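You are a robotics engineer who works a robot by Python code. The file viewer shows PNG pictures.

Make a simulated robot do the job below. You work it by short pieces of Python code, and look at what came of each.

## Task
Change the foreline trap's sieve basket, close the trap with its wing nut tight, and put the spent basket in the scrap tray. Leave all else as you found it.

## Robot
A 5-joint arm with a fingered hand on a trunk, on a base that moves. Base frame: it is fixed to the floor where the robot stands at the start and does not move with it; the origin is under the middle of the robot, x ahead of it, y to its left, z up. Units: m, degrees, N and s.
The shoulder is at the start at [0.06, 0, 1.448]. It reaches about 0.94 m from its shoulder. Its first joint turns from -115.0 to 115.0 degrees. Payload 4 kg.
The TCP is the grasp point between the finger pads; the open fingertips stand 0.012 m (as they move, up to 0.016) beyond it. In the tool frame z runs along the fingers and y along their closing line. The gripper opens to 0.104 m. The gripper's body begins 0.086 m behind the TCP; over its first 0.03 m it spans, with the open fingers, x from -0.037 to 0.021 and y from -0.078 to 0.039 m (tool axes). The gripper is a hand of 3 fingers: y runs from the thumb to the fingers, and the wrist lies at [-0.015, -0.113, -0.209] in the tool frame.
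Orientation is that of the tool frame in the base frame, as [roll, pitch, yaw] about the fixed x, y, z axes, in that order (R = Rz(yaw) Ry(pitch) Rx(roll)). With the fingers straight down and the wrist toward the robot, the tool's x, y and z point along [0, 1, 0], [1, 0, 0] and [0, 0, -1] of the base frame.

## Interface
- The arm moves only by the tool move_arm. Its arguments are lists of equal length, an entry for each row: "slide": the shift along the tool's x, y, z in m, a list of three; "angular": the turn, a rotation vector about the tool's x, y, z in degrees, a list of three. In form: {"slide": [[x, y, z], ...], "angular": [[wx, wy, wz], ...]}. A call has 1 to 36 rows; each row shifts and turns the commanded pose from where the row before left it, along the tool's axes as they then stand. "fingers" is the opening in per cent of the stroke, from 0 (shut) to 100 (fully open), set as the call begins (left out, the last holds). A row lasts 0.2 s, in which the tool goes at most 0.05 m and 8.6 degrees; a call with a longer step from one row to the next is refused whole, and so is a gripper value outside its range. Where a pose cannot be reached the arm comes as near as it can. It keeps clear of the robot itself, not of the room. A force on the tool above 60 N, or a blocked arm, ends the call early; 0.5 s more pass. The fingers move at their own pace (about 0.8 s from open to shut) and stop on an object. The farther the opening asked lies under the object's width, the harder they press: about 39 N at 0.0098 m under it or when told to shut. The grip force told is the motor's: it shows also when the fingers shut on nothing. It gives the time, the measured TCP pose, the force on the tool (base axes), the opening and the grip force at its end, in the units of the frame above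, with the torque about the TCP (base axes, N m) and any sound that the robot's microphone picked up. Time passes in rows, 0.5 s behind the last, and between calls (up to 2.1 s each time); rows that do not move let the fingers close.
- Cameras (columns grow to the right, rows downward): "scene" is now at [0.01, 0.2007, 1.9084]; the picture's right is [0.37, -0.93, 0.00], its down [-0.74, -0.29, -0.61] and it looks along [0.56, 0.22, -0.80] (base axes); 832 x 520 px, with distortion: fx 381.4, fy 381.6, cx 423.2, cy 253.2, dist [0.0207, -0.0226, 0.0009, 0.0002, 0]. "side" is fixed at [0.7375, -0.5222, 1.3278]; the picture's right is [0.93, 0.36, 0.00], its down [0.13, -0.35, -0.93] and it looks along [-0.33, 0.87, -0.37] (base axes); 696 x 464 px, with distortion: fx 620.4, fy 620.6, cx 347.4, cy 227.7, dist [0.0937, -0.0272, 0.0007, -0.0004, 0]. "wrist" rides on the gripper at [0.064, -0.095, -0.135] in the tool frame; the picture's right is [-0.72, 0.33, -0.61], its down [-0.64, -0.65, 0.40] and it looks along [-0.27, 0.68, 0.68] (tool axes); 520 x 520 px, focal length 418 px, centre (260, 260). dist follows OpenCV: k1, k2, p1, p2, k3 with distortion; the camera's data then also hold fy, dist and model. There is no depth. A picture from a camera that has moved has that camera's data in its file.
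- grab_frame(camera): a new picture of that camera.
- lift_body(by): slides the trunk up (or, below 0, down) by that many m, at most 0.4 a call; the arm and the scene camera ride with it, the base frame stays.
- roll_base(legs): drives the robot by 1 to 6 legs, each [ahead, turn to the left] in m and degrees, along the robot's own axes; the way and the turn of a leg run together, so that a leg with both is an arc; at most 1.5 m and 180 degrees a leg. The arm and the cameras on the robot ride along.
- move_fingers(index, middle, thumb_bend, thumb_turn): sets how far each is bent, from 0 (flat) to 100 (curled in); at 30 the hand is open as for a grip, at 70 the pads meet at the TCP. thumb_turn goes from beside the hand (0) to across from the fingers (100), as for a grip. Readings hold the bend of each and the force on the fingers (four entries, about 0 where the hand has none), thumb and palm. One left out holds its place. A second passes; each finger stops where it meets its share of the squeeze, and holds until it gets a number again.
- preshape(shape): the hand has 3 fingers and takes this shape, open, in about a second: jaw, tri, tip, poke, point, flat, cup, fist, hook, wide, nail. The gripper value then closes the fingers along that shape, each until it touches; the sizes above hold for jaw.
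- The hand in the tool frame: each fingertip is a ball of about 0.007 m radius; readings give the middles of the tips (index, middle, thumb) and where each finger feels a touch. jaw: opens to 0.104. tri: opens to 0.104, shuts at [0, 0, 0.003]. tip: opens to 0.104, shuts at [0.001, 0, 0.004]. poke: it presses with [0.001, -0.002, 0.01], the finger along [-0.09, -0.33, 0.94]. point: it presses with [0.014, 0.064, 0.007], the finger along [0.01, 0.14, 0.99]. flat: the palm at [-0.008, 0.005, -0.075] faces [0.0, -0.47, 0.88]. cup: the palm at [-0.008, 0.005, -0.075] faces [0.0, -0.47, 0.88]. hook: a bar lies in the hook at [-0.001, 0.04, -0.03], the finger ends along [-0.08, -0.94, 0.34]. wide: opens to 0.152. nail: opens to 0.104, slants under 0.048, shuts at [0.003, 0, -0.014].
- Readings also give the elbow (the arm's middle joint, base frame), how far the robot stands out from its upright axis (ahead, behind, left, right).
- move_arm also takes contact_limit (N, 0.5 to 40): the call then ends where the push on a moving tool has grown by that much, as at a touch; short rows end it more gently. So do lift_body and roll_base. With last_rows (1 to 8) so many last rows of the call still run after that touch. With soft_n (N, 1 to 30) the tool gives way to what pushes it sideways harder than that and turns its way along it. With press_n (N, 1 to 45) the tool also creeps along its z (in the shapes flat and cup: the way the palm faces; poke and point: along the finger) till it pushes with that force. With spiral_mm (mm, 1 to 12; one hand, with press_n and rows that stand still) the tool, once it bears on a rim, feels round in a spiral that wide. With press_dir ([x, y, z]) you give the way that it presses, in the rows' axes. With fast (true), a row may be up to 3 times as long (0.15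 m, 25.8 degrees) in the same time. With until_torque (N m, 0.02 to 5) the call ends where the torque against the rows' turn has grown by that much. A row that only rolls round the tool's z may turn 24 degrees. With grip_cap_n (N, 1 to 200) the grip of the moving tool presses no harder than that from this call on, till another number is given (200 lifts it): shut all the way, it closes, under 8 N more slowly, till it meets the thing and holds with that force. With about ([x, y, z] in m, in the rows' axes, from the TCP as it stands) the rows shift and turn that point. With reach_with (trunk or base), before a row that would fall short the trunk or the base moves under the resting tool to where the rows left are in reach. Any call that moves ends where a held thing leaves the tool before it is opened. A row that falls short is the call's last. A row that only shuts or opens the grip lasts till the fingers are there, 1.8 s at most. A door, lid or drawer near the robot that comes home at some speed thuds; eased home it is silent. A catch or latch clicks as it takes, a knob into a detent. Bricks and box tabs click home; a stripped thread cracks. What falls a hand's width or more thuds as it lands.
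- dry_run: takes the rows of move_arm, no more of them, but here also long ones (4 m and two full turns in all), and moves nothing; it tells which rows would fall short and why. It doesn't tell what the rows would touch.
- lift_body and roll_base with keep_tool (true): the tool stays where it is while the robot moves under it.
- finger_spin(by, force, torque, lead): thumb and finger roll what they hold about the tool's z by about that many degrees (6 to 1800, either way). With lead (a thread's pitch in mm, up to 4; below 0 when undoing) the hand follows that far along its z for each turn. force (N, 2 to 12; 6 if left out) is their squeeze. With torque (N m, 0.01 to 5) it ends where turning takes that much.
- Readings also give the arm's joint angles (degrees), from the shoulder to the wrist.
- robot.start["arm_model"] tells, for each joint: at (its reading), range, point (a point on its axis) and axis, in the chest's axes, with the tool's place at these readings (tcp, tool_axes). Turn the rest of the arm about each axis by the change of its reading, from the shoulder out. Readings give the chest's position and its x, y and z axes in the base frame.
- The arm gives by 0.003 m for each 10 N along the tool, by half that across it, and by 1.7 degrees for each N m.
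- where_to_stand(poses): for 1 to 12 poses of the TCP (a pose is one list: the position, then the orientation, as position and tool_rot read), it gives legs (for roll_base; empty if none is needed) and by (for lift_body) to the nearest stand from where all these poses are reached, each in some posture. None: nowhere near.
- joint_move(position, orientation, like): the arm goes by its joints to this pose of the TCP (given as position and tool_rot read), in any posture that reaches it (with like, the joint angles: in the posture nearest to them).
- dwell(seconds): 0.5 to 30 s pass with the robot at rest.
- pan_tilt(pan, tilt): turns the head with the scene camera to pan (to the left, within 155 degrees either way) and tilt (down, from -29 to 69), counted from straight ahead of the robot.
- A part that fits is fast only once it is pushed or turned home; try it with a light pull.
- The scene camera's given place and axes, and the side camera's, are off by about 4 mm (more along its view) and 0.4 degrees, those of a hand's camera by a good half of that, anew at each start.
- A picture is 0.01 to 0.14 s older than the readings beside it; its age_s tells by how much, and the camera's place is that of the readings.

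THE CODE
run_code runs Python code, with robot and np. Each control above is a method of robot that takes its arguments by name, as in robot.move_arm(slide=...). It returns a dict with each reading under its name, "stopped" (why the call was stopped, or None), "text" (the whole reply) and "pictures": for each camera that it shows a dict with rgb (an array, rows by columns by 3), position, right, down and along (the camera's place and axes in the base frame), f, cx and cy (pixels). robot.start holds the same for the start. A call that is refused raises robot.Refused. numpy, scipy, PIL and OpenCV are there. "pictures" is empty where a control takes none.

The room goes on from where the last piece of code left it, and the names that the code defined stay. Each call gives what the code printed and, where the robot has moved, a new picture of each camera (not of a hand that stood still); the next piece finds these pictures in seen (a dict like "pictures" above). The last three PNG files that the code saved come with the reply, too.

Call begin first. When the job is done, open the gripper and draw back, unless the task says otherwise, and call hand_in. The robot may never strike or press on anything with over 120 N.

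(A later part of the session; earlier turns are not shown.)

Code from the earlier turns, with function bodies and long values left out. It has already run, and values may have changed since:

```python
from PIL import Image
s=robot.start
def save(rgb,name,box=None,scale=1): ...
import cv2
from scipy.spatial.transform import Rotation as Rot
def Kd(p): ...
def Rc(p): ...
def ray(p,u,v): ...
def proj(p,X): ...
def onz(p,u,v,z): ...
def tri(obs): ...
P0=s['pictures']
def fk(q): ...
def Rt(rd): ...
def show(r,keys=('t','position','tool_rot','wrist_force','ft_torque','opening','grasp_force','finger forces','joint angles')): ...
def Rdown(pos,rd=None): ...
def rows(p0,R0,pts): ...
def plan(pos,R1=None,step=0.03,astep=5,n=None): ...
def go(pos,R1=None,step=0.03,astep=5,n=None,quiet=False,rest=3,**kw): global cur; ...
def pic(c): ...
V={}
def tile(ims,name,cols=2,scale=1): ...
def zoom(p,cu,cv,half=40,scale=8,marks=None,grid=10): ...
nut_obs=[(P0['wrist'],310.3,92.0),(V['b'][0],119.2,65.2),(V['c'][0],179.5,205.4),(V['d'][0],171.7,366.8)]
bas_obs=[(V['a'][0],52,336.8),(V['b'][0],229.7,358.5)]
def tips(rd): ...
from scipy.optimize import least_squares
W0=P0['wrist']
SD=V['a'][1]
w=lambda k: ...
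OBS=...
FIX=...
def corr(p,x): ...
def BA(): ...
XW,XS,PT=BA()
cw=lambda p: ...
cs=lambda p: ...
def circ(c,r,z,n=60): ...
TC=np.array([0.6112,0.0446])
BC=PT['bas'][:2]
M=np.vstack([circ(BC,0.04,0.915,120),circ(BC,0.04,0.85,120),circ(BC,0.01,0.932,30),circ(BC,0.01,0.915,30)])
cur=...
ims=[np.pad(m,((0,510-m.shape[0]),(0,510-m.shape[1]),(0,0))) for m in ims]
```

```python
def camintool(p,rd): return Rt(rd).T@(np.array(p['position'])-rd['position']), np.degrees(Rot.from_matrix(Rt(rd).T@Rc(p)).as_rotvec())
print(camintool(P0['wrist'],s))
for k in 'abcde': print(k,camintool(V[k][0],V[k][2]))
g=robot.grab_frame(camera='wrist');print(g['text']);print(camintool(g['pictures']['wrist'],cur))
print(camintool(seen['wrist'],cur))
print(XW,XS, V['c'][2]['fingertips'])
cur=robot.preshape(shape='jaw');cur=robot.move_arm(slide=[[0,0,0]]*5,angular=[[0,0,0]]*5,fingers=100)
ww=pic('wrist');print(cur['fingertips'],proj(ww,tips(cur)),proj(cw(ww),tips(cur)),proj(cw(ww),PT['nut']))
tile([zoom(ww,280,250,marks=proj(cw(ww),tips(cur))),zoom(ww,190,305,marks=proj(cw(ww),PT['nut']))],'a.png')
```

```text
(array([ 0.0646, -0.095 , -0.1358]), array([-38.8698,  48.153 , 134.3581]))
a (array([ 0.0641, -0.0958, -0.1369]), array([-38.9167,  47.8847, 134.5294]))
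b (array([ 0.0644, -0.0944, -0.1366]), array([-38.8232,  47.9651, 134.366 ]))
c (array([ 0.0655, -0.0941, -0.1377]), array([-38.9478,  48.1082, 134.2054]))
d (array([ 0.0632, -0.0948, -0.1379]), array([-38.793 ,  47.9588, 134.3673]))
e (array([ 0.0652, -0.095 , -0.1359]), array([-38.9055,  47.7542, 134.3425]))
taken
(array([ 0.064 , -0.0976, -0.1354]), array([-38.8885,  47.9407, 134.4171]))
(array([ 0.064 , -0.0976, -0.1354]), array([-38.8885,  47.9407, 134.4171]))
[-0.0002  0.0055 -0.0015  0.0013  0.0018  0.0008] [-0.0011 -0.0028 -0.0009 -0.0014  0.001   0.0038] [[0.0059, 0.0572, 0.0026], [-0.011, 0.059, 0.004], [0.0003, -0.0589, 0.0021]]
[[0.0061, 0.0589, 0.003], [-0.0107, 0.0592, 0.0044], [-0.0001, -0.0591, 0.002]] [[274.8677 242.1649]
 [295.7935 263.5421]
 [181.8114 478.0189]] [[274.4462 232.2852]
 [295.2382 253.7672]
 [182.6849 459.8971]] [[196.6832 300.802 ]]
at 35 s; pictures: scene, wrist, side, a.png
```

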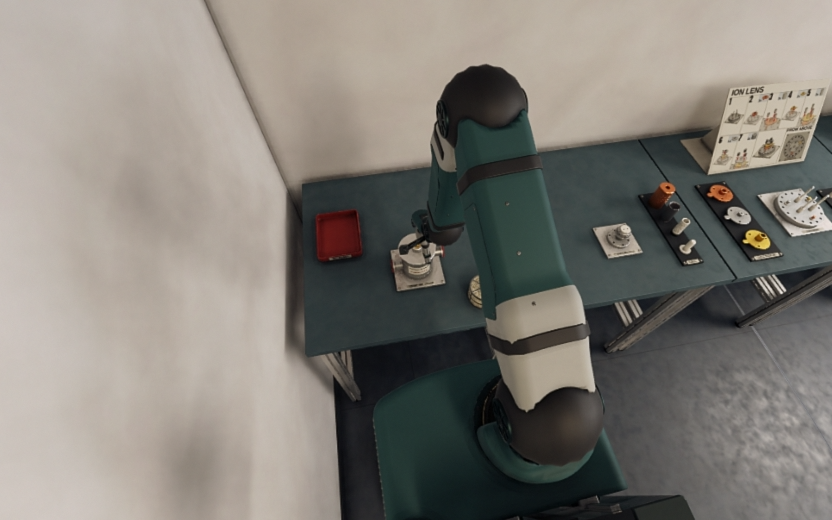

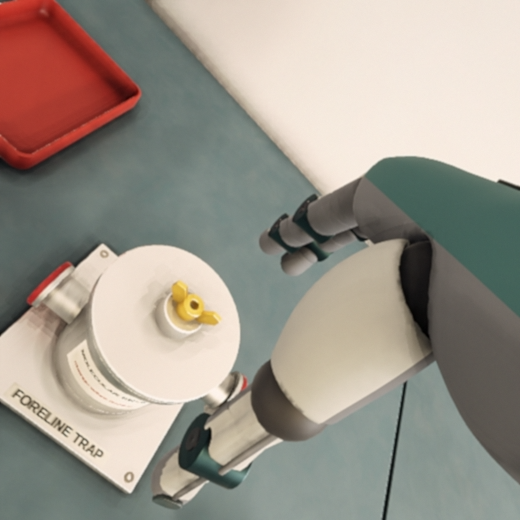

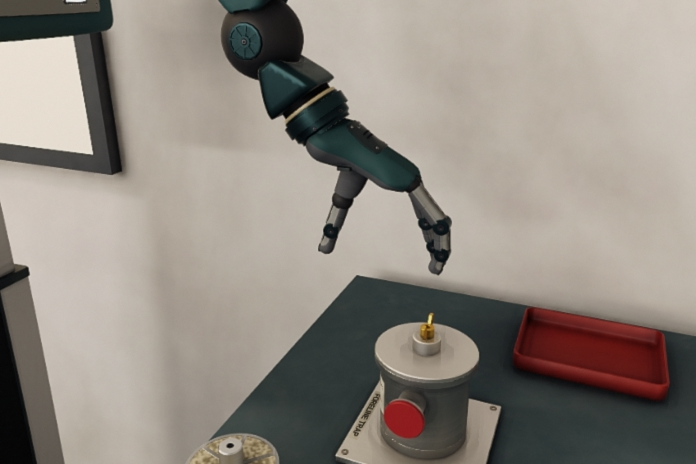

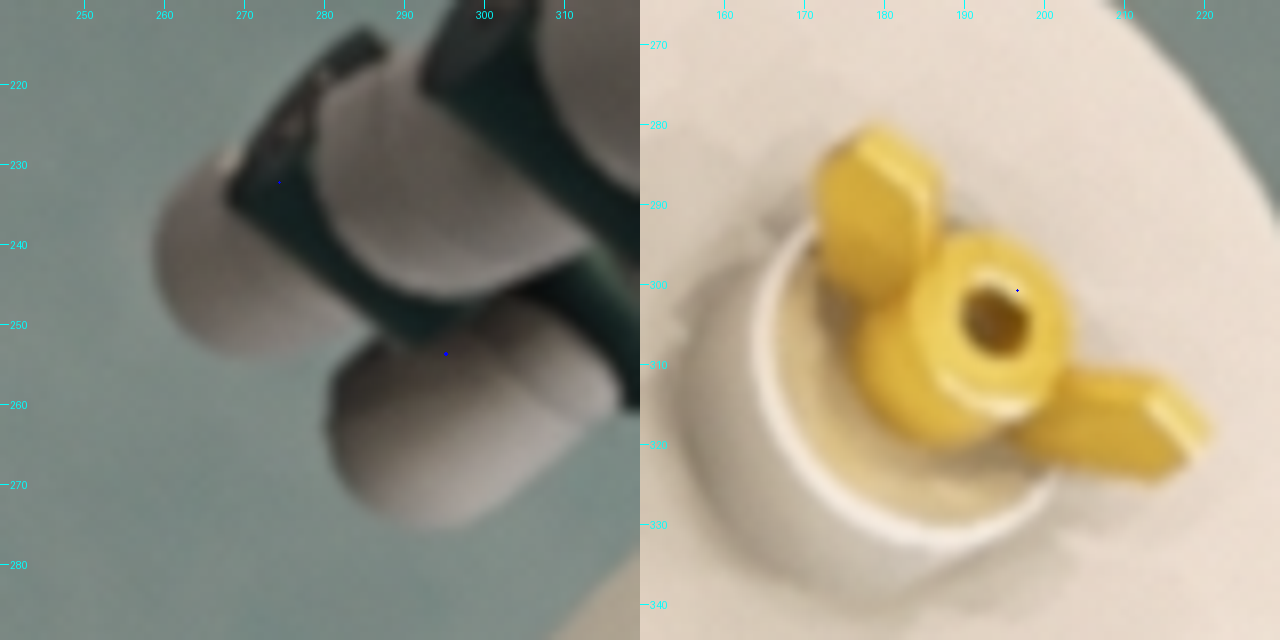

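```python
V['f']=(ww,pic('side'),cur); V['0']=(W0,P0['side'],s)
CT0=np.array([0.0644,-0.0953,-0.1362]);CR0=Rot.from_rotvec(np.radians([-38.88,47.96,134.38])).as_matrix()
OB={'nut':[('0',310.3,92.0),('b',119.2,65.2),('c',179.5,205.4),('d',171.7,366.8),('f',194.0,304.6),('s',427.3,326.3)],
 'bas':[('a',52,336.8),('b',229.7,358.5),('s',229.7,445)],
 'FL':[('0',151.9,155.9),('e',120.4,403.6)],
 'FR':[('0',251.1,246.9),('b',100.9,258.4),('c',130.4,379.0),('s',344.4,451.3)],
 'BL':[('0',210.3,103.3),('d',84.4,291.9),('e',215.0,311.8),('s',492.8,407.9)],
 'wL':[('0',302,71),('b',100,40.5),('c',164,182.5),('d',154,343),('f',178.5,280.5)],
 'wR':[('0',329,101.5),('b',145,75),('c',204,217),('d',200.5,384),('f',220,318.5)]}
TIPW=[(V['c'][2]['fingertips'][0],270.9,242,1),(V['c'][2]['fingertips'][1],292.9,263.4,1),(V['c'][2]['fingertips'][2],172,481,3),
      (V['f'][2]['fingertips'][0],271.6,241.2,1),(V['f'][2]['fingertips'][1],293.4,262.5,1),([0.0008,0.0583,0.0018],279,250.5,2),([-0.0004,0.02,0.0044],252.5,305.5,2),([0.0059,-0.019,-0.0069],224,362.5,2)]
TIPS=[('b',(169.3,267.1),(250.5,304)),('c',(260.7,250.5),(362.3,275.8)),('d',(365.4,247.3),(478.3,267.2)),('e',(323,216.3),(422.7,223.3))]
def mkcam(pos,Rm,base=W0):
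    q={k:base[k] for k in base};q['position']=pos;q['right'],q['down'],q['along']=Rm.T;return q
def BA2():
    names=list(OB);vs=list('0abcdef')
    x0=np.concatenate([np.zeros(12+6*len(vs))]+[PT[n] for n in names]);o0=12+6*len(vs)
    def parts(x):
        ct=CT0+x[:3];cr=CR0@Rot.from_rotvec(x[3:6]).as_matrix()
        T={k:(np.array(V[k][2]['position'])+x[12+6*i:15+6*i],Rt(V[k][2])@Rot.from_rotvec(x[15+6*i:18+6*i]).as_matrix()) for i,k in enumerate(vs)}
        return ct,cr,T
    def res(x):
        ct,cr,T=parts(x)
        r=[x[:3]/0.003,x[3:6]/np.radians(0.3),x[6:9]/0.005,x[9:12]/np.radians(0.4)]
        cams={'s':corr(SD,x[6:12])}
        for i,k in enumerate(vs):
            p,R_=T[k];r+=[x[12+6*i:15+6*i]/0.0007,x[15+6*i:18+6*i]/np.radians(0.1)]
            r+=[(p+R_@CT0-V[k][0]['position'])/0.0007,Rot.from_matrix((R_@CR0).T@Rc(V[k][0])).as_rotvec()/np.radians(0.1)]
            cams[k]=mkcam(p+R_@ct,R_@cr)
        for i,n in enumerate(names):
            for k,u,v in OB[n]: r.append((proj(cams[k],x[o0+3*i:o0+3+3*i])[0]-[u,v])/0.4)
        for X,u,v,sg in TIPW: r.append((proj(mkcam(ct,cr),X)[0]-[u,v])/sg)
        for k,a,b in TIPS:
            p,R_=T[k];f=np.array(V[k][2]['fingertips'])@R_.T+p
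            r+=[(proj(cams['s'],f[2])[0]-a)/0.7,(proj(cams['s'],f[1])[0]-b)/0.7]
        return np.concatenate(r)
    o=least_squares(res,x0,x_scale=0.001)
    sd=np.sqrt(np.diag(np.linalg.inv(o.jac.T@o.jac)))
    print('wrist',o.x[:3],np.degrees(o.x[3:6]),sd[:3],'side',o.x[6:9],np.degrees(o.x[9:12]))
    for i,n in enumerate(names): print(n,o.x[o0+3*i:o0+3+3*i],sd[o0+3*i:o0+3+3*i])
    ct,cr,T=parts(o.x)
    for k in vs: print(k,'read-true',V[k][2]['position']-T[k][0],'cam-true',V[k][0]['position']-(T[k][0]+T[k][1]@CT0),'fk-true',fk(V[k][2]['joint angles'])[0]+V[k][2]['chest position']-T[k][0])
    print(np.round(o.fun[12+12*len(vs):],1))
    return ct,cr,o.x[6:12],{n:o.x[o0+3*i:o0+3+3*i] for i,n in enumerate(names)}
CT,CR,XS,PT=BA2()
```

```text
wrist [-0.0018 -0.0016 -0.0009] [-0.1767 -0.1398 -0.0938] [0.0007 0.0006 0.0006] side [ 0.001  -0.0023  0.0006] [-0.0104 -0.0795  0.1099]
nut [0.6117 0.0454 0.9877] [0.0005 0.0004 0.0005]
bas [ 0.4725 -0.1287  0.9325] [0.0006 0.0005 0.0007]
FL [0.546  0.1142 0.8566] [0.001  0.0007 0.0013]
FR [ 0.5428 -0.0198  0.8571] [0.0006 0.0006 0.0008]
BL [0.6802 0.1119 0.8561] [0.0008 0.0008 0.0009]
wL [0.6128 0.0633 0.9941] [0.0006 0.0004 0.0007]
wR [0.6117 0.0277 0.9945] [0.0006 0.0005 0.0007]
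0 read-true [-0.0002 -0.0001 -0.0002] cam-true [ 0.0003  0.0002 -0.0005] fk-true [0.0002 0.0004 0.0002]
a read-true [ 0.0001 -0.0002 -0.0004] cam-true [-0.0006 -0.0002  0.0003] fk-true [-0.0004  0.001  -0.0003]
b read-true [-0.0004 -0.0005  0.0002] cam-true [ 0.0005 -0.0006  0.0005] fk-true [-0.0006  0.0006 -0.0001]
c read-true [-0.0004 -0.0002 -0.0007] cam-true [0.0009 0.0008 0.0008] fk-true [-0.0017  0.      0.0001]
d read-true [-0.      0.0007 -0.0006] cam-true [ 0.0004 -0.0003  0.0011] fk-true [-0.0012  0.0006  0.001 ]
e read-true [-0.0003 -0.0005  0.    ] cam-true [-0.0003  0.0002 -0.0003] fk-true [-0.0003  0.0005 -0.0004]
f read-true [0.0012 0.0006 0.0003] cam-true [-0.0011  0.0001 -0.0004] fk-true [-0.0002  0.0003  0.0009]
[ 0.5 -0.8 -0.1  0.2 -0.  -0.2 -0.   0.8 -0.1 -1.  -0.6  1.2 -0.1 -0.3
  0.   0.2 -0.2  0.1 -0.  -0.   0.   0.  -0.1  0.6  0.1 -0.  -0.   0.1
  0.6 -0.4 -0.2  0.1  0.2 -0.1 -0.2  0.5  0.4 -0.4 -0.3  0.7 -1.  -0.7
  0.1 -0.1  0.6 -0.2  0.3  0.7  0.4 -0.8  0.5  0.4  0.1  0.3 -0.7 -0.8
  0.   0.6  0.2  1.6  0.3 -0.1  0.9 -1.8 -0.2  0.4 -1.   0.5  0.4 -1.2
  0.4 -0.4  0.1 -1.2 -0.5 -0.1 -0.3 -0.6  0.9  0.1  0.  -0.5  0.9 -0.3
  0.6 -0.4 -0.6 -1.3 -1.4  2.2]
at 37 s; pictures: none, as the robot has not moved
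```

```python
TC=np.array([0.6117,0.0455]);BC=PT['bas'][:2].copy()
def fused(rd,p):
    R2=Rc(p)@CR0.T;R1=Rt(rd);Rm=R1@Rot.from_rotvec(0.5*Rot.from_matrix(R1.T@R2).as_rotvec()).as_matrix()
    return 0.5*(np.array(rd['position'])+np.array(p['position'])-Rm@CT0),Rm
def look(rd=None):
    rd=rd or cur
    p=pic('wrist');t,Rm=fused(rd,p)
    return mkcam(t+Rm@CT,Rm@CR,p),corr(pic('side'),XS),t,Rm
def sync():
    global CMD
    CMD=fused(cur,pic('wrist'))
sync()
def path(pts,rest=3,quiet=False,**kw):
    """pts: list of positions (tool straight down) or (pos,R)"""
    global cur,CMD
    P=[(np.array(q[0],float),q[1]) if isinstance(q,tuple) else (np.array(q,float),Rdown(q)) for q in pts]
    sl,an=rows(CMD[0],CMD[1],P)
    sl+=[[0,0,0]]*rest;an+=[[0,0,0]]*rest
    cur=robot.move_arm(slide=sl,angular=an,**kw)
    if cur['stopped'] or 'out of reach' in cur['text']: sync()
    else: CMD=P[-1]
    if not quiet: show(cur)
    return cur
def line(pos,step=0.03,R1=None,astep=5):
    p0,R0=CMD;pos=np.array(pos,float)
    Re=Rdown(pos) if R1 is None else R1
    rv=Rot.from_matrix(R0.T@Re).as_rotvec()
    n=int(max(1,np.ceil(np.linalg.norm(pos-p0)/step-1e-6),np.ceil(np.degrees(np.linalg.norm(rv))/astep)))
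    e0=Rot.from_matrix(Rdown(p0).T@R0).as_rotvec();e1=Rot.from_matrix(Rdown(pos).T@Re).as_rotvec()
    out=[]
    for i in range(1,n+1):
        p=p0+(pos-p0)*i/n;out.append((p,Rdown(p)@Rot.from_rotvec(e0*(1-i/n)+e1*i/n).as_matrix()))
    return out
def go(pos,step=0.03,R1=None,**kw): return path(line(pos,step,R1),**kw)
def show(r):
    g=lambda k:r.get(k)
    print('stop:',r['stopped'],'| t',g('t'),'pos',g('position'),'rot',g('tool_rot'),'F',g('mean force') or g('wrist_force'),'T',g('ft_torque'),'open',g('opening'),'grip',g('grasp_force'),'ff',g('finger forces'))
    extra=[l for l in r['text'].split('\n') if l.split(':')[0] not in s and not l.startswith(('mean force','joints allow'))]
    if extra: print('   ',extra)
cur=robot.preshape(shape='poke');print(cur['fingertips'])
BALL=np.array(cur['fingertips'][0])
def ballpose(th,z,rad=0.017):
    b=np.array([TC[0]+rad*np.cos(np.radians(th)),TC[1]+rad*np.sin(np.radians(th)),z])
    p=b.copy()
    for _ in range(3): p=b-Rdown(p)@BALL
    return p
go(ballpose(35,1.02))
go(ballpose(35,0.989),step=0.005,contact_limit=3)
wv,sv,t,Rm=look();print(t-CMD[0],cur['fingertips'])
def views(name='a.png',c=None,marks=None,hw=90,hs=45):
    wv,sv,t,Rm=look()
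    c=np.array([*TC,0.99]) if c is None else c
    M=np.array(cur['fingertips'])@Rm.T+t
    if marks is not None: M=np.vstack([M,marks])
    a=zoom(wv,*proj(wv,c)[0],half=hw,scale=720//(2*hw),marks=proj(wv,M),grid=20);b=zoom(sv,*proj(sv,c)[0],half=hs,scale=720//(2*hs),marks=proj(sv,M))
    tile([a,b],name);return wv,sv,t,Rm
_=views(marks=circ(TC,0.007,0.9877,24))
```

```text
[[0.0012, 0.0056, 0.0055], [-0.0089, -0.0044, -0.0417], [0.0108, 0.0022, -0.0391]]
stop: None | t 42.5 pos [0.6215, 0.0534, 1.0274] rot [-179.9, -0.1, 93.7] F [-0.12, -0.06, -0.08] T [-0.01, 0.0, -0.03] open 0.0 grip 0.2 ff [0.0, 0.1, 0.1, 0.0, 0.0, 0.0]
stop: None | t 44.7 pos [0.6203, 0.0513, 0.9966] rot [-179.9, 0.0, 93.6] F [0.03, 0.18, 0.03] T [0.02, 0.0, 0.01] open 0.0 grip 0.0 ff [0.1, 0.0, 0.1, 0.0, 0.0, 0.0]
[ 0.0007 -0.0027  0.0023] [[0.0021, 0.0, 0.0029], [-0.0089, -0.004, -0.0463], [0.0058, -0.0031, -0.0416]]
at 45 s; pictures: scene, wrist, side, a.png
```

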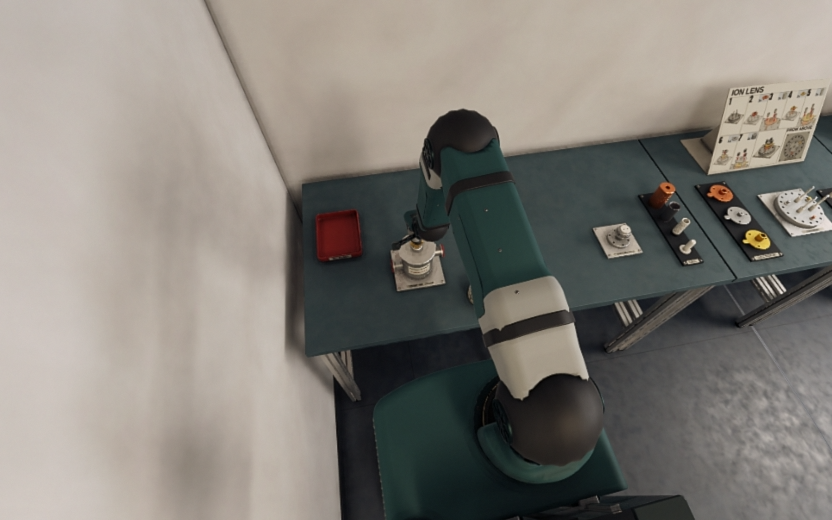

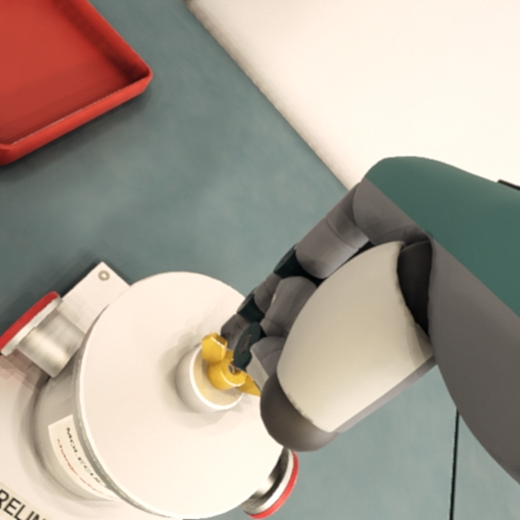

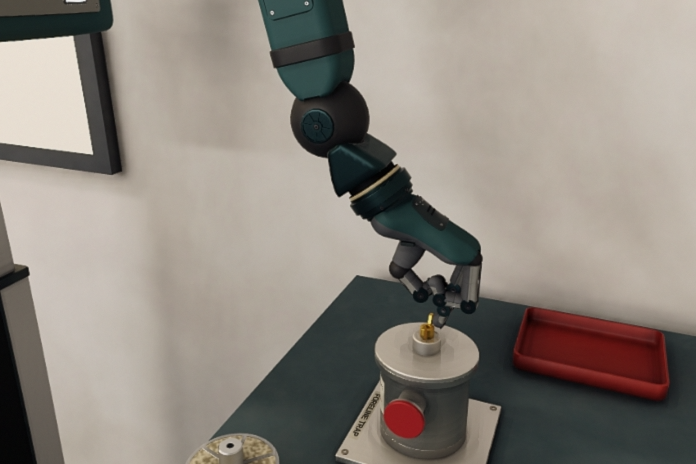

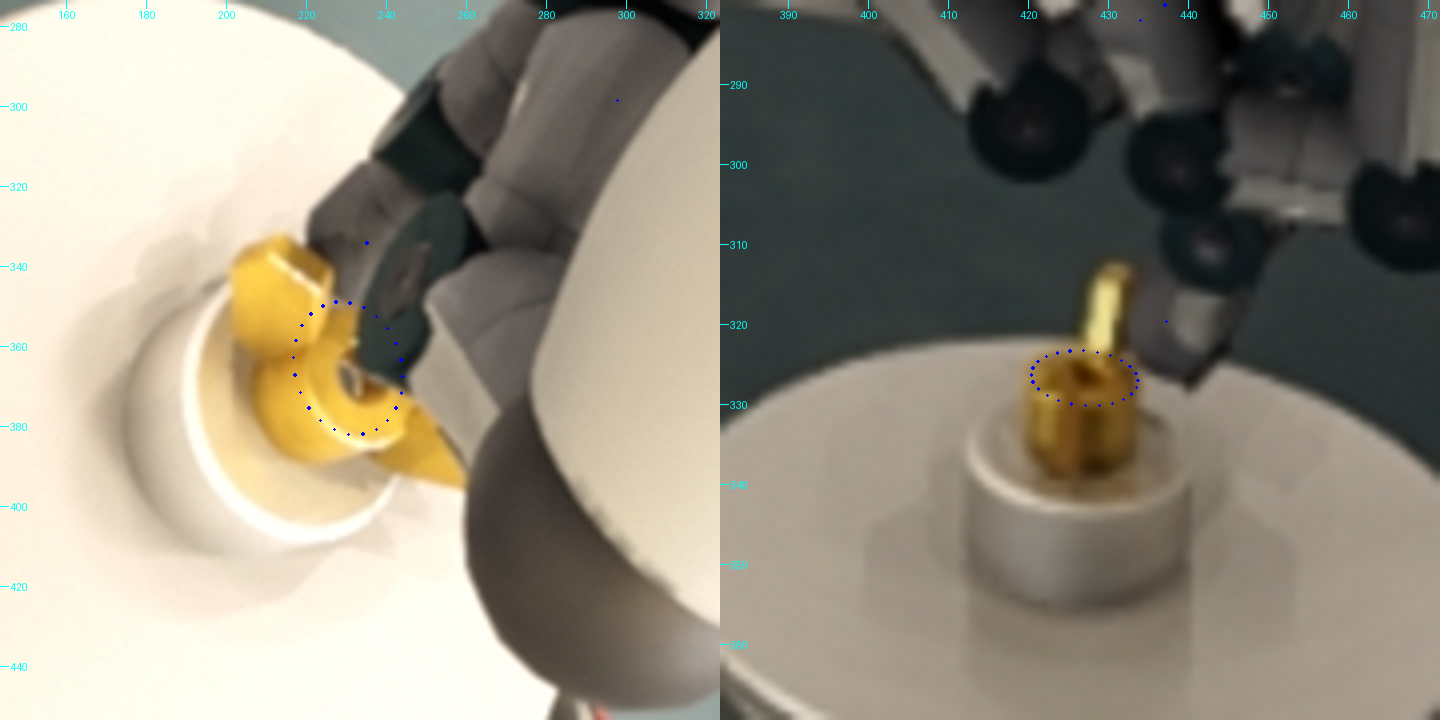

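```python
from scipy.ndimage import map_coordinates,gaussian_filter
def edges(p,X,T,rng=5,sign=-1,thr=12,chan=None):
    """X pts, T outward 3D offsets; find bright->dark (sign -1) edge along the image normal"""
    g=gaussian_filter(np.asarray(p['rgb'],float)[...,0] if chan is None else chan,0.6)
    a=proj(p,X);b=proj(p,X+T*1e-3);tang=np.cross(T,[0,0,1.]);c=proj(p,X+tang*1e-3)-a
    n=np.c_[c[:,1],-c[:,0]];n/=np.linalg.norm(n,axis=1)[:,None];n*=np.sign(np.sum(n*(b-a),1))[:,None]
    ss=np.arange(-rng,rng+.01,0.25);out=[]
    for i in range(len(X)):
        q=a[i]+ss[:,None]*n[i]
        if q.min()<1 or q[:,0].max()>g.shape[1]-2 or q[:,1].max()>g.shape[0]-2: continue
        pr=map_coordinates(g,[q[:,1],q[:,0]],order=3,mode='nearest',prefilter=False)
        d=sign*np.gradient(pr,0.25);j=np.argmax(d)
        if d[j]<thr or j<3 or j>len(ss)-4: continue
        wj=np.clip(d[j-3:j+4]-0.6*d[j],0,None);sj=(ss[j-3:j+4]*wj).sum()/wj.sum()
        e=a[i]+sj*n[i]
        out.append((i,e,n[i],map_coordinates(np.asarray(p['rgb'],float)[...,0]-np.asarray(p['rgb'],float)[...,1],[[e[1]+3*n[i][1]],[e[0]+3*n[i][0]]],order=1)[0]))
    return out
def fitcircle(p,c,r,z,prior=(0.002,0.002,0.002),green=True,rng=6,sign=-1,thr=12,sel=None,freer=False):
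    x=np.zeros(4);a=np.linspace(0,2*np.pi,180,endpoint=False);T=np.c_[np.cos(a),np.sin(a),0*a]
    if sel is not None: T=T[sel(T)]
    for it in range(3):
        X=np.array([c[0],c[1],z])+x[:3]+(r+x[3])*T
        E=[e for e in edges(p,X,T,rng if it==0 else 3,sign,thr) if (not green) or e[3]<-8]
        idx=[e[0] for e in E];pe=np.array([e[1] for e in E]);n=np.array([e[2] for e in E])
        f=lambda x:np.r_[np.sum((proj(p,np.array([c[0],c[1],z])+x[:3]+(r+x[3])*T[idx])-pe)*n,1)/0.7,x[:3]/np.array(prior),x[3]/(0.002 if freer else 1e-6)]
        o=least_squares(f,x,loss='soft_l1',x_scale=0.001);x=o.x
    return x,len(E),np.median(np.abs(o.fun[:-4]))*0.7,pe
for k in '0bcdef':
    t_,R_=fused(V[k][2],V[k][0]);c_=mkcam(t_+R_@CT,R_@CR,V[k][0])
    print(k,fitcircle(c_,TC,0.055,0.9613)[:3])
print('now',fitcircle(wv,TC,0.055,0.9613)[:3])
```

```text
0 (array([-0.0018,  0.0004, -0.    ,  0.    ]), 88, np.float64(0.17780200097348928))
b (array([-0.0013, -0.0009,  0.0012,  0.    ]), 112, np.float64(0.07622040954734141))
c (array([-0.0001,  0.0004, -0.0001,  0.    ]), 97, np.float64(0.03399711410969107))
d (array([ 0.0002,  0.0002, -0.    , -0.    ]), 62, np.float64(0.05913492564583348))
e (array([-0.0029,  0.0011,  0.0017,  0.    ]), 46, np.float64(0.21314044849711075))
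f (array([-0.0009,  0.0005,  0.    ,  0.    ]), 88, np.float64(0.05373447301758377))
now (array([-0.0004, -0.0012,  0.0006,  0.    ]), 36, np.float64(0.0406367304873274))
at 45 s; pictures: none, as the robot has not moved
```

```python
x=fitcircle(wv,TC,0.055,0.9613)[0]
CMD=(t-x[:3],CMD[1]);BALL=np.array(cur['fingertips'][0])
def ballnow(rd=None):
    rd=rd or cur;b=tips(rd)[0];d=b[:2]-TC
    return np.degrees(np.arctan2(d[1],d[0])),np.linalg.norm(d),b[2]
def rep(th):
    F=np.array(cur.get('mean force',cur['wrist_force']));a,rr,z=ballnow()
    tq=rr*(np.cos(np.radians(a))*F[1]-np.sin(np.radians(a))*F[0])
    print(f"cmd {th} ball {a:.0f} r {rr*1000:.1f} z {z:.4f} F {F} tq {tq:.3f} tip {cur['fingertips'][0]} ff {cur['finger forces'][0]}",cur['stopped'],[l for l in cur['text'].split('\n') if l.split(':')[0] not in s and not l.startswith(('mean force','joints allow'))])
    return F,tq
for th in range(45,101,5):
    path([ballpose(th,0.989)],quiet=True);F,tq=rep(th)
    if np.linalg.norm(F)>14: break
_=views()
```

```text
cmd 45 ball 49 r 16.6 z 0.9899 F [-0.3   0.16 -0.1 ] tq 0.006 tip [0.0021, 0.0, 0.0029] ff 0.0 None []
cmd 50 ball 51 r 17.2 z 0.9890 F [ 0.08 -0.6  -0.21] tq -0.008 tip [0.0021, 0.0, 0.0029] ff 0.0 None []
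cmd 55 ball 59 r 16.4 z 0.9896 F [ 0.28  0.18 -0.04] tq -0.002 tip [0.0021, 0.0, 0.0029] ff 0.0 None []
cmd 60 ball 59 r 16.9 z 0.9890 F [ 0.17 -0.05 -0.1 ] tq -0.003 tip [0.0021, 0.0, 0.0029] ff 0.1 None []
cmd 65 ball 59 r 18.1 z 0.9890 F [ 0.97 -0.47 -0.39] tq -0.019 tip [0.002, 0.0019, 0.0036] ff 0.6 None ['touch: [[0.0026, -0.0054, 0.0026], -, -]']
cmd 70 ball 66 r 19.0 z 0.9876 F [ 1.16 -0.44 -0.11] tq -0.024 tip [0.0024, 0.0024, 0.0049] ff 1.2 None ['touch: [[0.0024, -0.0037, 0.0046], -, -]']
cmd 75 ball 71 r 18.5 z 0.9884 F [ 2.37 -0.79 -0.28] tq -0.046 tip [0.002, 0.0014, 0.0037] ff 2.8 None ['touch: [[0.0014, -0.0042, 0.003], -, -]']
cmd 80 ball 110 r 19.6 z 0.9942 F [ 2.42  0.32 -0.97] tq -0.047 tip [0.0036, -0.0096, -0.0022] ff 1.9 None ['touch: [[0.0012, -0.0139, -0.0017], -, -]']
cmd 85 ball 114 r 20.2 z 0.9942 F [0.98 1.19 0.28] tq -0.028 tip [0.0046, -0.0089, -0.0014] ff 1.1 None ['touch: [[-0.0001, -0.0133, -0.0015], -, -]']
cmd 90 ball 97 r 17.4 z 0.9895 F [ 0.06 -0.1   0.04] tq -0.001 tip [0.0017, -0.0002, 0.0031] ff 0.1 None []
cmd 95 ball 99 r 18.0 z 0.9882 F [-0.24 -0.07 -0.05] tq 0.004 tip [0.0017, -0.0002, 0.0031] ff 0.0 None []
cmd 100 ball 104 r 17.1 z 0.9896 F [ 0.03 -0.31 -0.13] tq 0.001 tip [0.0017, -0.0002, 0.0031] ff 0.0 None []
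at 58 s; pictures: scene, wrist, side, a.png
```

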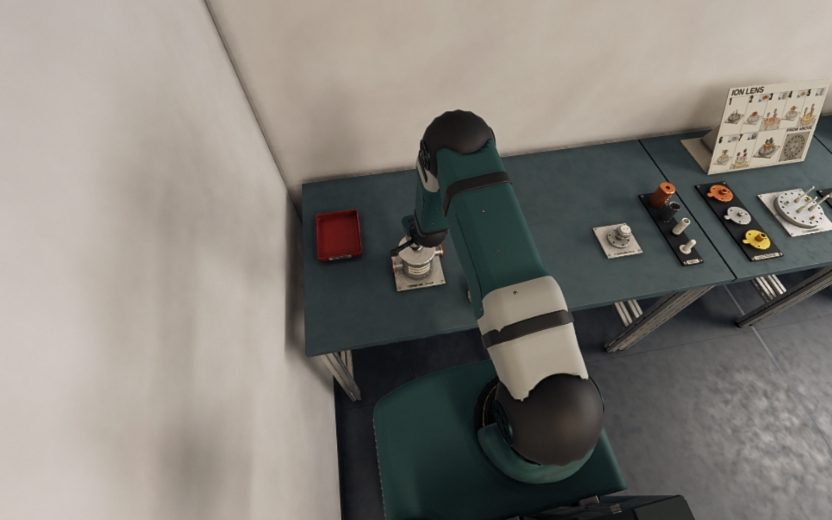

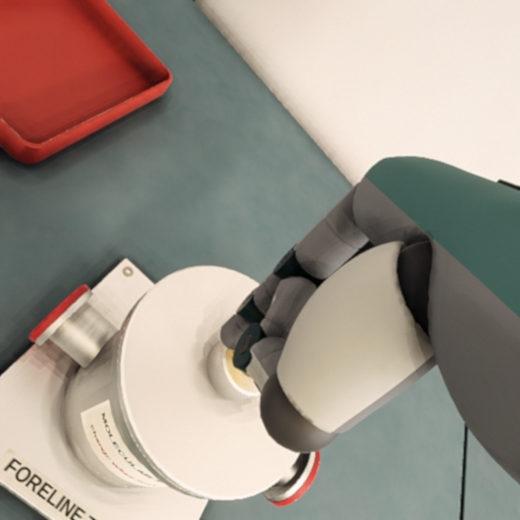

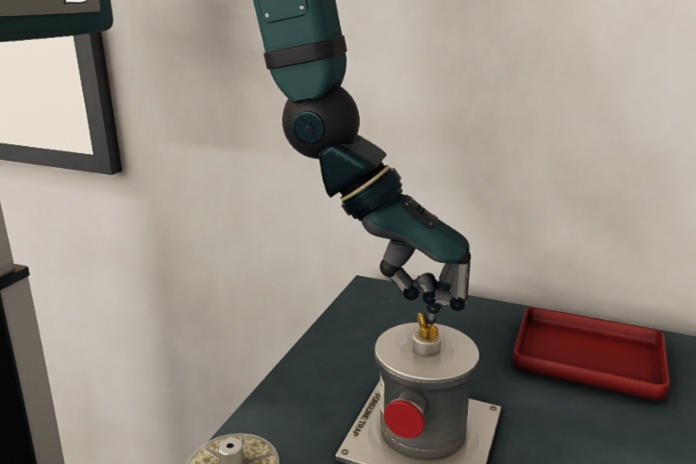

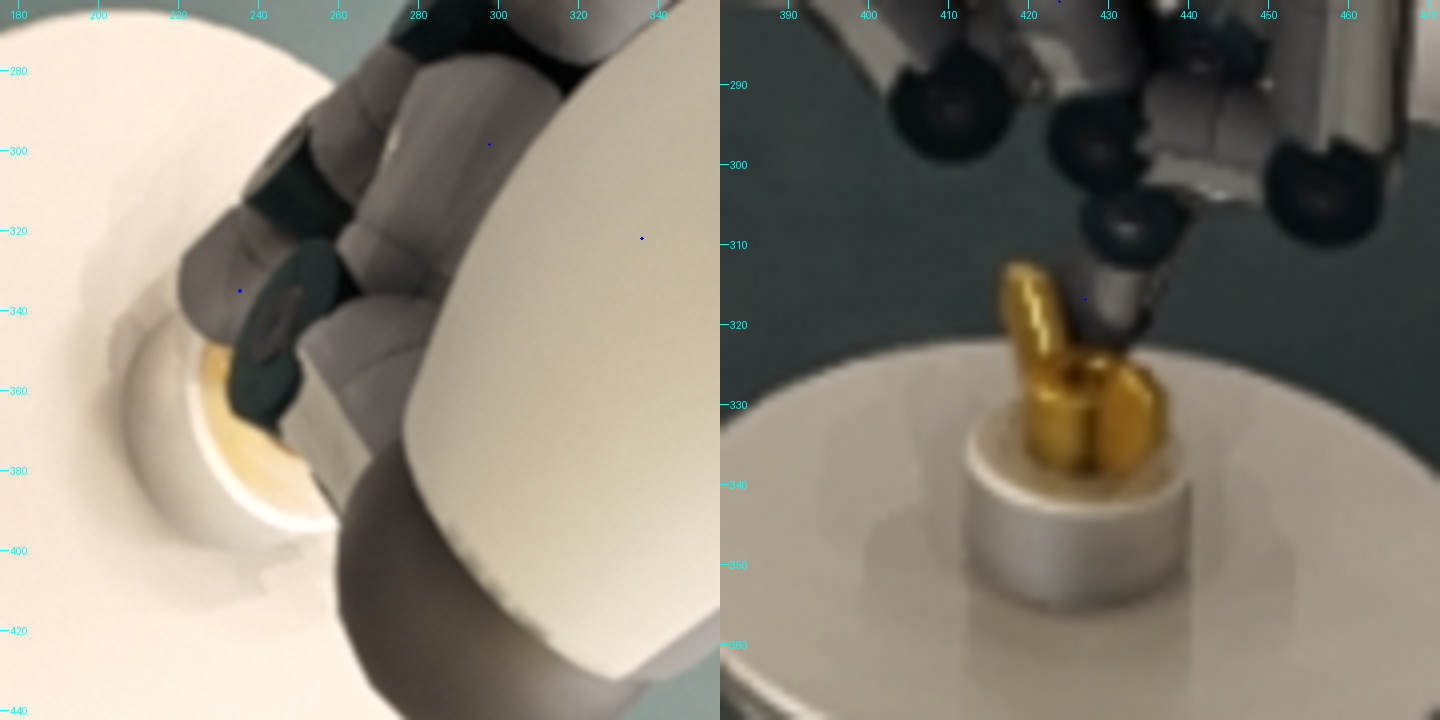

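```python
def camV(k):
    t_,R_=fused(V[k][2],V[k][0]);c_=mkcam(t_+R_@CT,R_@CR,V[k][0])
    # shift so that the nut's hole lands on its pixel
    u,v=[(o[1],o[2]) for o in OB['nut'] if o[0]==k][0];o,r_=ray(c_,u,v);X=np.array([*TC,0.9877])
    c_['position']=c_['position']+(X-(o+r_*((X-o)@r_)));return c_
# rectify onto the wing plane
ims=[]
for k in '0bc':
    c_=camV(k);d=np.array([np.cos(np.radians(88.2)),np.sin(np.radians(88.2)),0])
    rr,zz=np.meshgrid(np.arange(-25,25,0.05)/1000,np.arange(12,-16,-0.05)/1000)
    X=np.array([*TC,0.9877])+rr.reshape(-1,1)*d+zz.reshape(-1,1)*np.array([0,0,1.])
    m=proj(c_,X).reshape(*rr.shape,2).astype(np.float32)
    im=cv2.remap(np.asarray(c_['rgb']),m[...,0],m[...,1],cv2.INTER_CUBIC)
    im[::100,::4]=(0,0,255);im[::4,::100]=(0,0,255)
    ims.append(im)
tile(ims,'a.png',1,0.8)
```

```text
at 58 s; pictures: a.png
```

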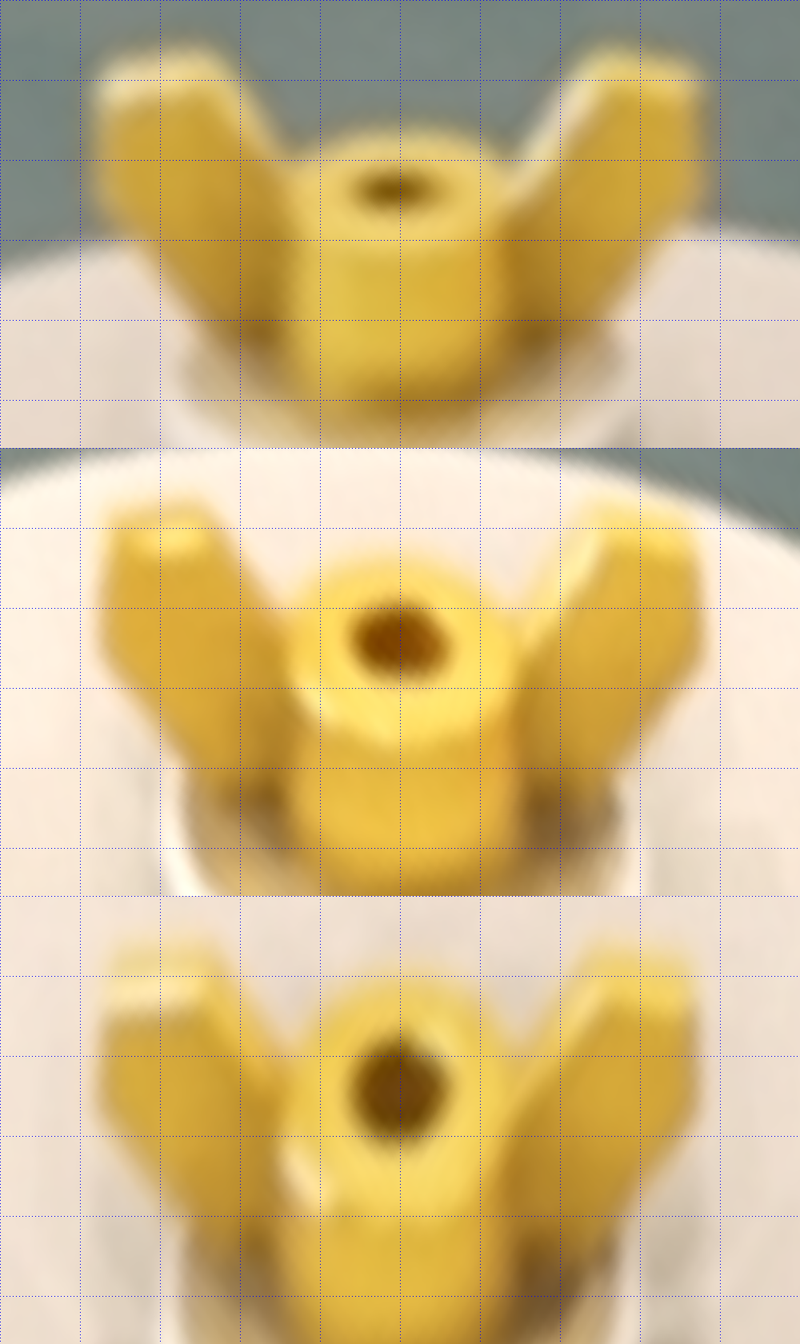

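```python
from scipy.optimize import minimize
WP=np.array([[6.5,-1.5],[12.5,7.3],[18.2,6.8],[19,0],[11.5,-8.3],[6.5,-9]])/1000
def nutparts(c,ang,Rm=None):
    ca,sa=np.cos(np.radians(ang)),np.sin(np.radians(ang));Rz=np.array([[ca,-sa,0],[sa,ca,0],[0,0,1]])
    if Rm is not None: Rz=Rm@Rz
    parts=[np.vstack([circ([0,0],0.0072,0,20),circ([0,0],0.0074,-0.0105,20)])]
    for sg in (1,-1): parts.append(np.array([[sg*r_,y,z] for r_,z in WP for y in(-0.0017,0.0017)]))
    return [q@Rz.T+c for q in parts]
def sil(p,parts,box,ss=6):
    u0,v0,u1,v1=box;im=np.zeros(((v1-v0)*ss,(u1-u0)*ss),np.uint8)
    for q in parts:
        m=(proj(p,q)-[u0,v0]+0.5)*ss-0.5
        cv2.fillConvexPoly(im,cv2.convexHull(np.round(m*16).astype(np.int32)),255,cv2.LINE_AA,4)
    return gaussian_filter(cv2.resize(im.astype(np.float32)/255,(u1-u0,v1-v0),interpolation=cv2.INTER_AREA),0.7)
def ymask(rgb,lo=0.3,hi=0.55):
    a=np.asarray(rgb,float);sat=(a[...,0]-a[...,2])/(a[...,0]+12)
    ok=(a[...,1]>0.5*a[...,0])
    return np.clip((sat-lo)/(hi-lo),0,1)*ok
def fitnut(p,c0,half=30,angs=range(0,180,15),free='z',lo=0.25,hi=0.6):
    u,v=np.round(proj(p,c0)[0]).astype(int);box=(u-half,v-half,u+half,v+half)
    Y=ymask(np.array(Image.fromarray(np.asarray(p['rgb'])).crop(box)),lo,hi)
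    dirs={'z':np.array([[0,0,1.]]),'img':Rc(p).T[:2],'xy':np.eye(3)[:2],'rz':np.array([Rc(p).T[0]*[1,1,0],[0,0,1]])}[free]
    def f(x): return np.sum((sil(p,nutparts(c0+x[1:]@dirs/1000,x[0]*10),box)-Y)**2)
    st=sorted([(f(np.r_[a/10,np.zeros(len(dirs))]),a) for a in angs])[:2]
    best=None
    for _,a in st:
        x0=np.r_[a/10,np.zeros(len(dirs))]
        o=minimize(f,x0,method='Nelder-Mead',options=dict(initial_simplex=np.vstack([x0,x0+np.eye(len(x0))]),xatol=0.02,fatol=0.02))
        if best is None or o.fun<best.fun: best=o
    return round(best.x[0]*10%180,1),c0+best.x[1:]@dirs/1000,round(best.fun,1)
N0=np.array([*TC,0.9877])
for k in 'abf': print(k,fitnut(corr(V[k][1],XS),N0,free='rz'))
wv,sv,t,Rm=look();print(fitnut(sv,N0,free='rz'))
print(fitnut(camV('f'),N0,half=45,free='img'))
print(cur['bend'])
```

```text
a (np.float64(88.9), array([0.6116, 0.0455, 0.987 ]), np.float64(15.9))
b (np.float64(88.8), array([0.6116, 0.0454, 0.987 ]), np.float64(14.0))
f (np.float64(88.8), array([0.6116, 0.0455, 0.9871]), np.float64(15.3))
(np.float64(132.5), array([0.6118, 0.0455, 0.9875]), np.float64(23.7))
(np.float64(89.8), array([0.6114, 0.0458, 0.9873]), np.float64(90.0))
[71.0, 93.0, 100.0, 100.0]
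at 58 s; pictures: none, as the robot has not moved
```

```python
cur=robot.move_fingers(index=71);print(cur['fingertips'],cur['bend'])
TH=100;NA=132.5
def unwrap(a,guess): return a+180*np.round((guess-a)/180)
def sweep(th1,z,rad=0.017,step=10,**kw):
    global TH
    n=int(np.ceil(abs(th1-TH)/step));z0=(CMD[0]+CMD[1]@BALL)[2]
    path([ballpose(TH+(th1-TH)*i/n,z0+(z-z0)*i/n,rad) for i in range(1,n+1)],quiet=True,**kw);TH=th1
    return rep(th1)
for th in (120,150,190,240,285):
    sweep(th,0.989)
    sv=corr(pic('side'),XS);a,c,e=fitnut(sv,N0,free='rz');print('   nut',unwrap(a,th+30),c,e)
_=views()
```

```text
[[0.0073, 0.0121, 0.006], [-0.0089, -0.004, -0.0463], [0.0058, -0.0031, -0.0416]] [64.0, 93.0, 100.0, 100.0]
cmd 120 ball 102 r 21.3 z 0.9884 F [ 0.41  0.13 -0.23] tq -0.009 tip [0.0062, 0.0054, 0.004] ff 0.0 None []
   nut 132.2 [0.6118 0.0455 0.9873] 25.3
cmd 150 ball 140 r 18.8 z 0.9901 F [ 1.34  2.17 -0.62] tq -0.047 tip [0.0058, 0.0022, 0.0032] ff 2.3 None ['touch: [[-0.0001, 0.0005, 0.003], -, -]']
   nut 152.1 [0.6115 0.0454 0.9874] 37.1
cmd 190 ball 163 r 16.1 z 0.9887 F [-2.68  1.57  0.65] tq -0.012 tip [0.0068, 0.0074, 0.0025] ff 7.7 None ['touch: [[0.004, 0.014, 0.0039], -, -]']
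   nut 205.8 [0.6118 0.0455 0.9876] 46.6
cmd 240 ball -127 r 16.2 z 0.9915 F [-5.95 -0.42  2.63] tq -0.073 tip [0.0071, 0.0024, 0.0017] ff 11.6 None ['touch: [[0.0108, 0.0105, 0.001], -, -]']
   nut 282.3 [0.6127 0.0459 0.9846] 47.5
cmd 285 ball -56 r 14.7 z 0.9899 F [-0.28 -0.51  0.12] tq -0.008 tip [0.0052, 0.0065, 0.0023] ff 0.0 None []
   nut 313.7 [0.6051 0.043  0.9877] 74.3
at 68 s; pictures: scene, wrist, side, a.png
```

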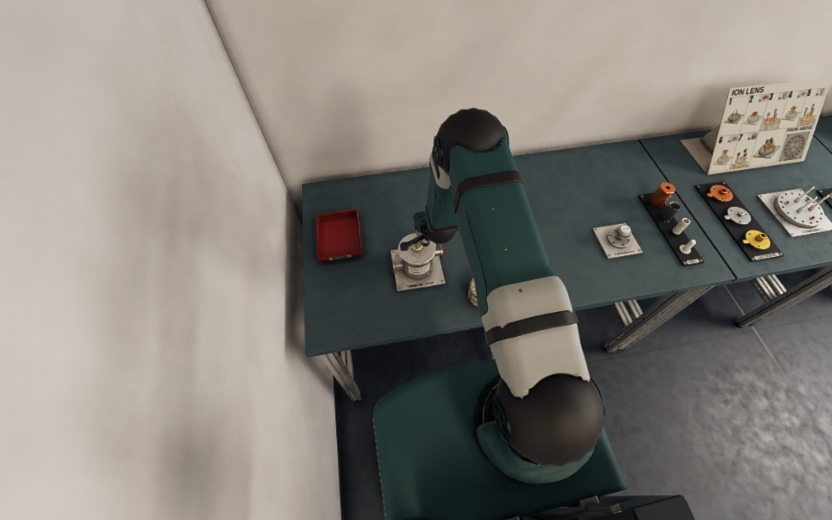

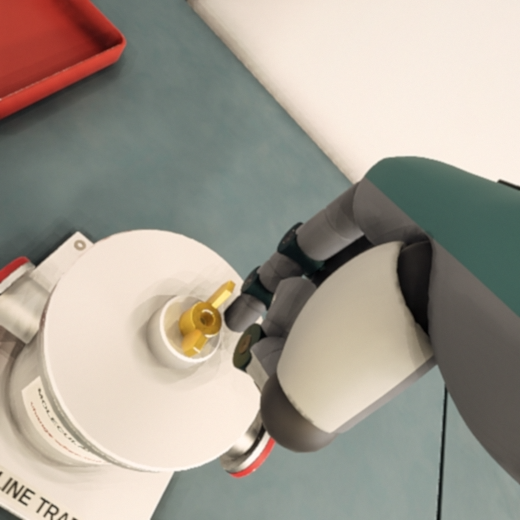

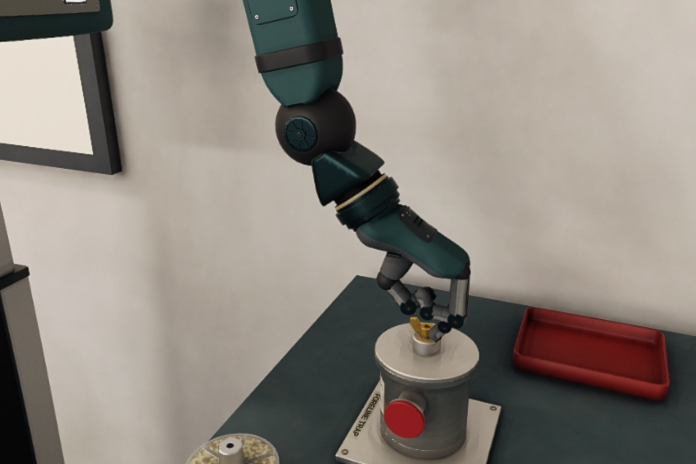

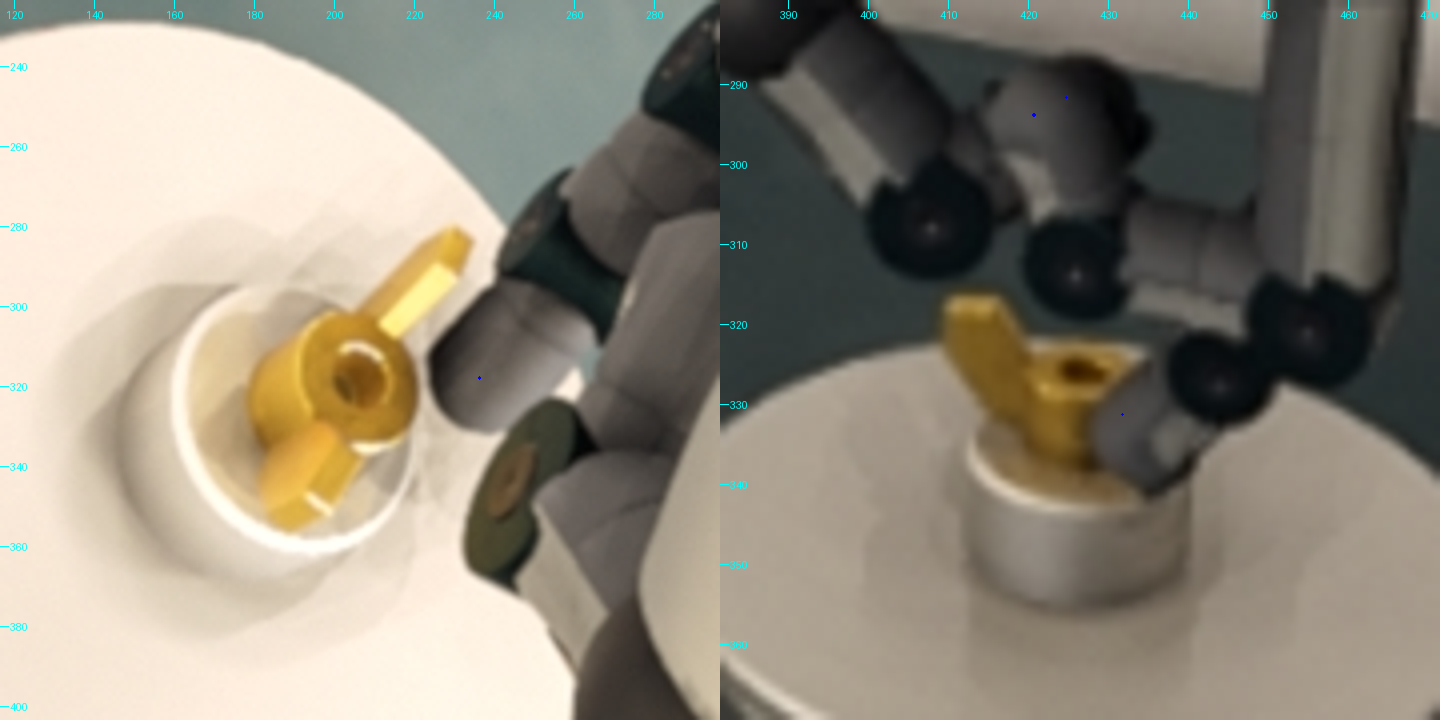

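```python
go(CMD[0]+[0,0,0.04],step=0.01)
cur=robot.preshape(shape='point');cur=robot.dwell(seconds=1.5);print(cur['fingertips'])
go([0.60,0.02,1.03])
wv,sv,t,Rm=views(hw=45)
print(fitnut(sv,N0,free='rz'))
```

```text
stop: None | t 69.0 pos [0.6144, 0.0287, 1.0322] rot [-179.8, 0.0, 91.2] F [0.03, 0.02, -0.05] T [-0.02, 0.0, 0.0] open 0.0291 grip 0.0 ff [0.0, 0.0, 0.0, 0.1, 0.0, 0.1]
[[0.0138, 0.063, 0.0004], [-0.0109, -0.0072, -0.0566], [0.018, 0.031, -0.0271]]
stop: None | t 73.0 pos [0.597, 0.0209, 1.0312] rot [-179.7, 0.0, 90.6] F [-0.22, -0.61, 0.07] T [0.02, 0.02, 0.01] open 0.0 grip 0.1 ff [0.1, 0.0, 0.0, 0.0, 0.1, 0.0]
(np.float64(177.5), array([0.6114, 0.0454, 0.9881]), np.float64(38.0))
at 73 s; pictures: scene, wrist, side, a.png
```

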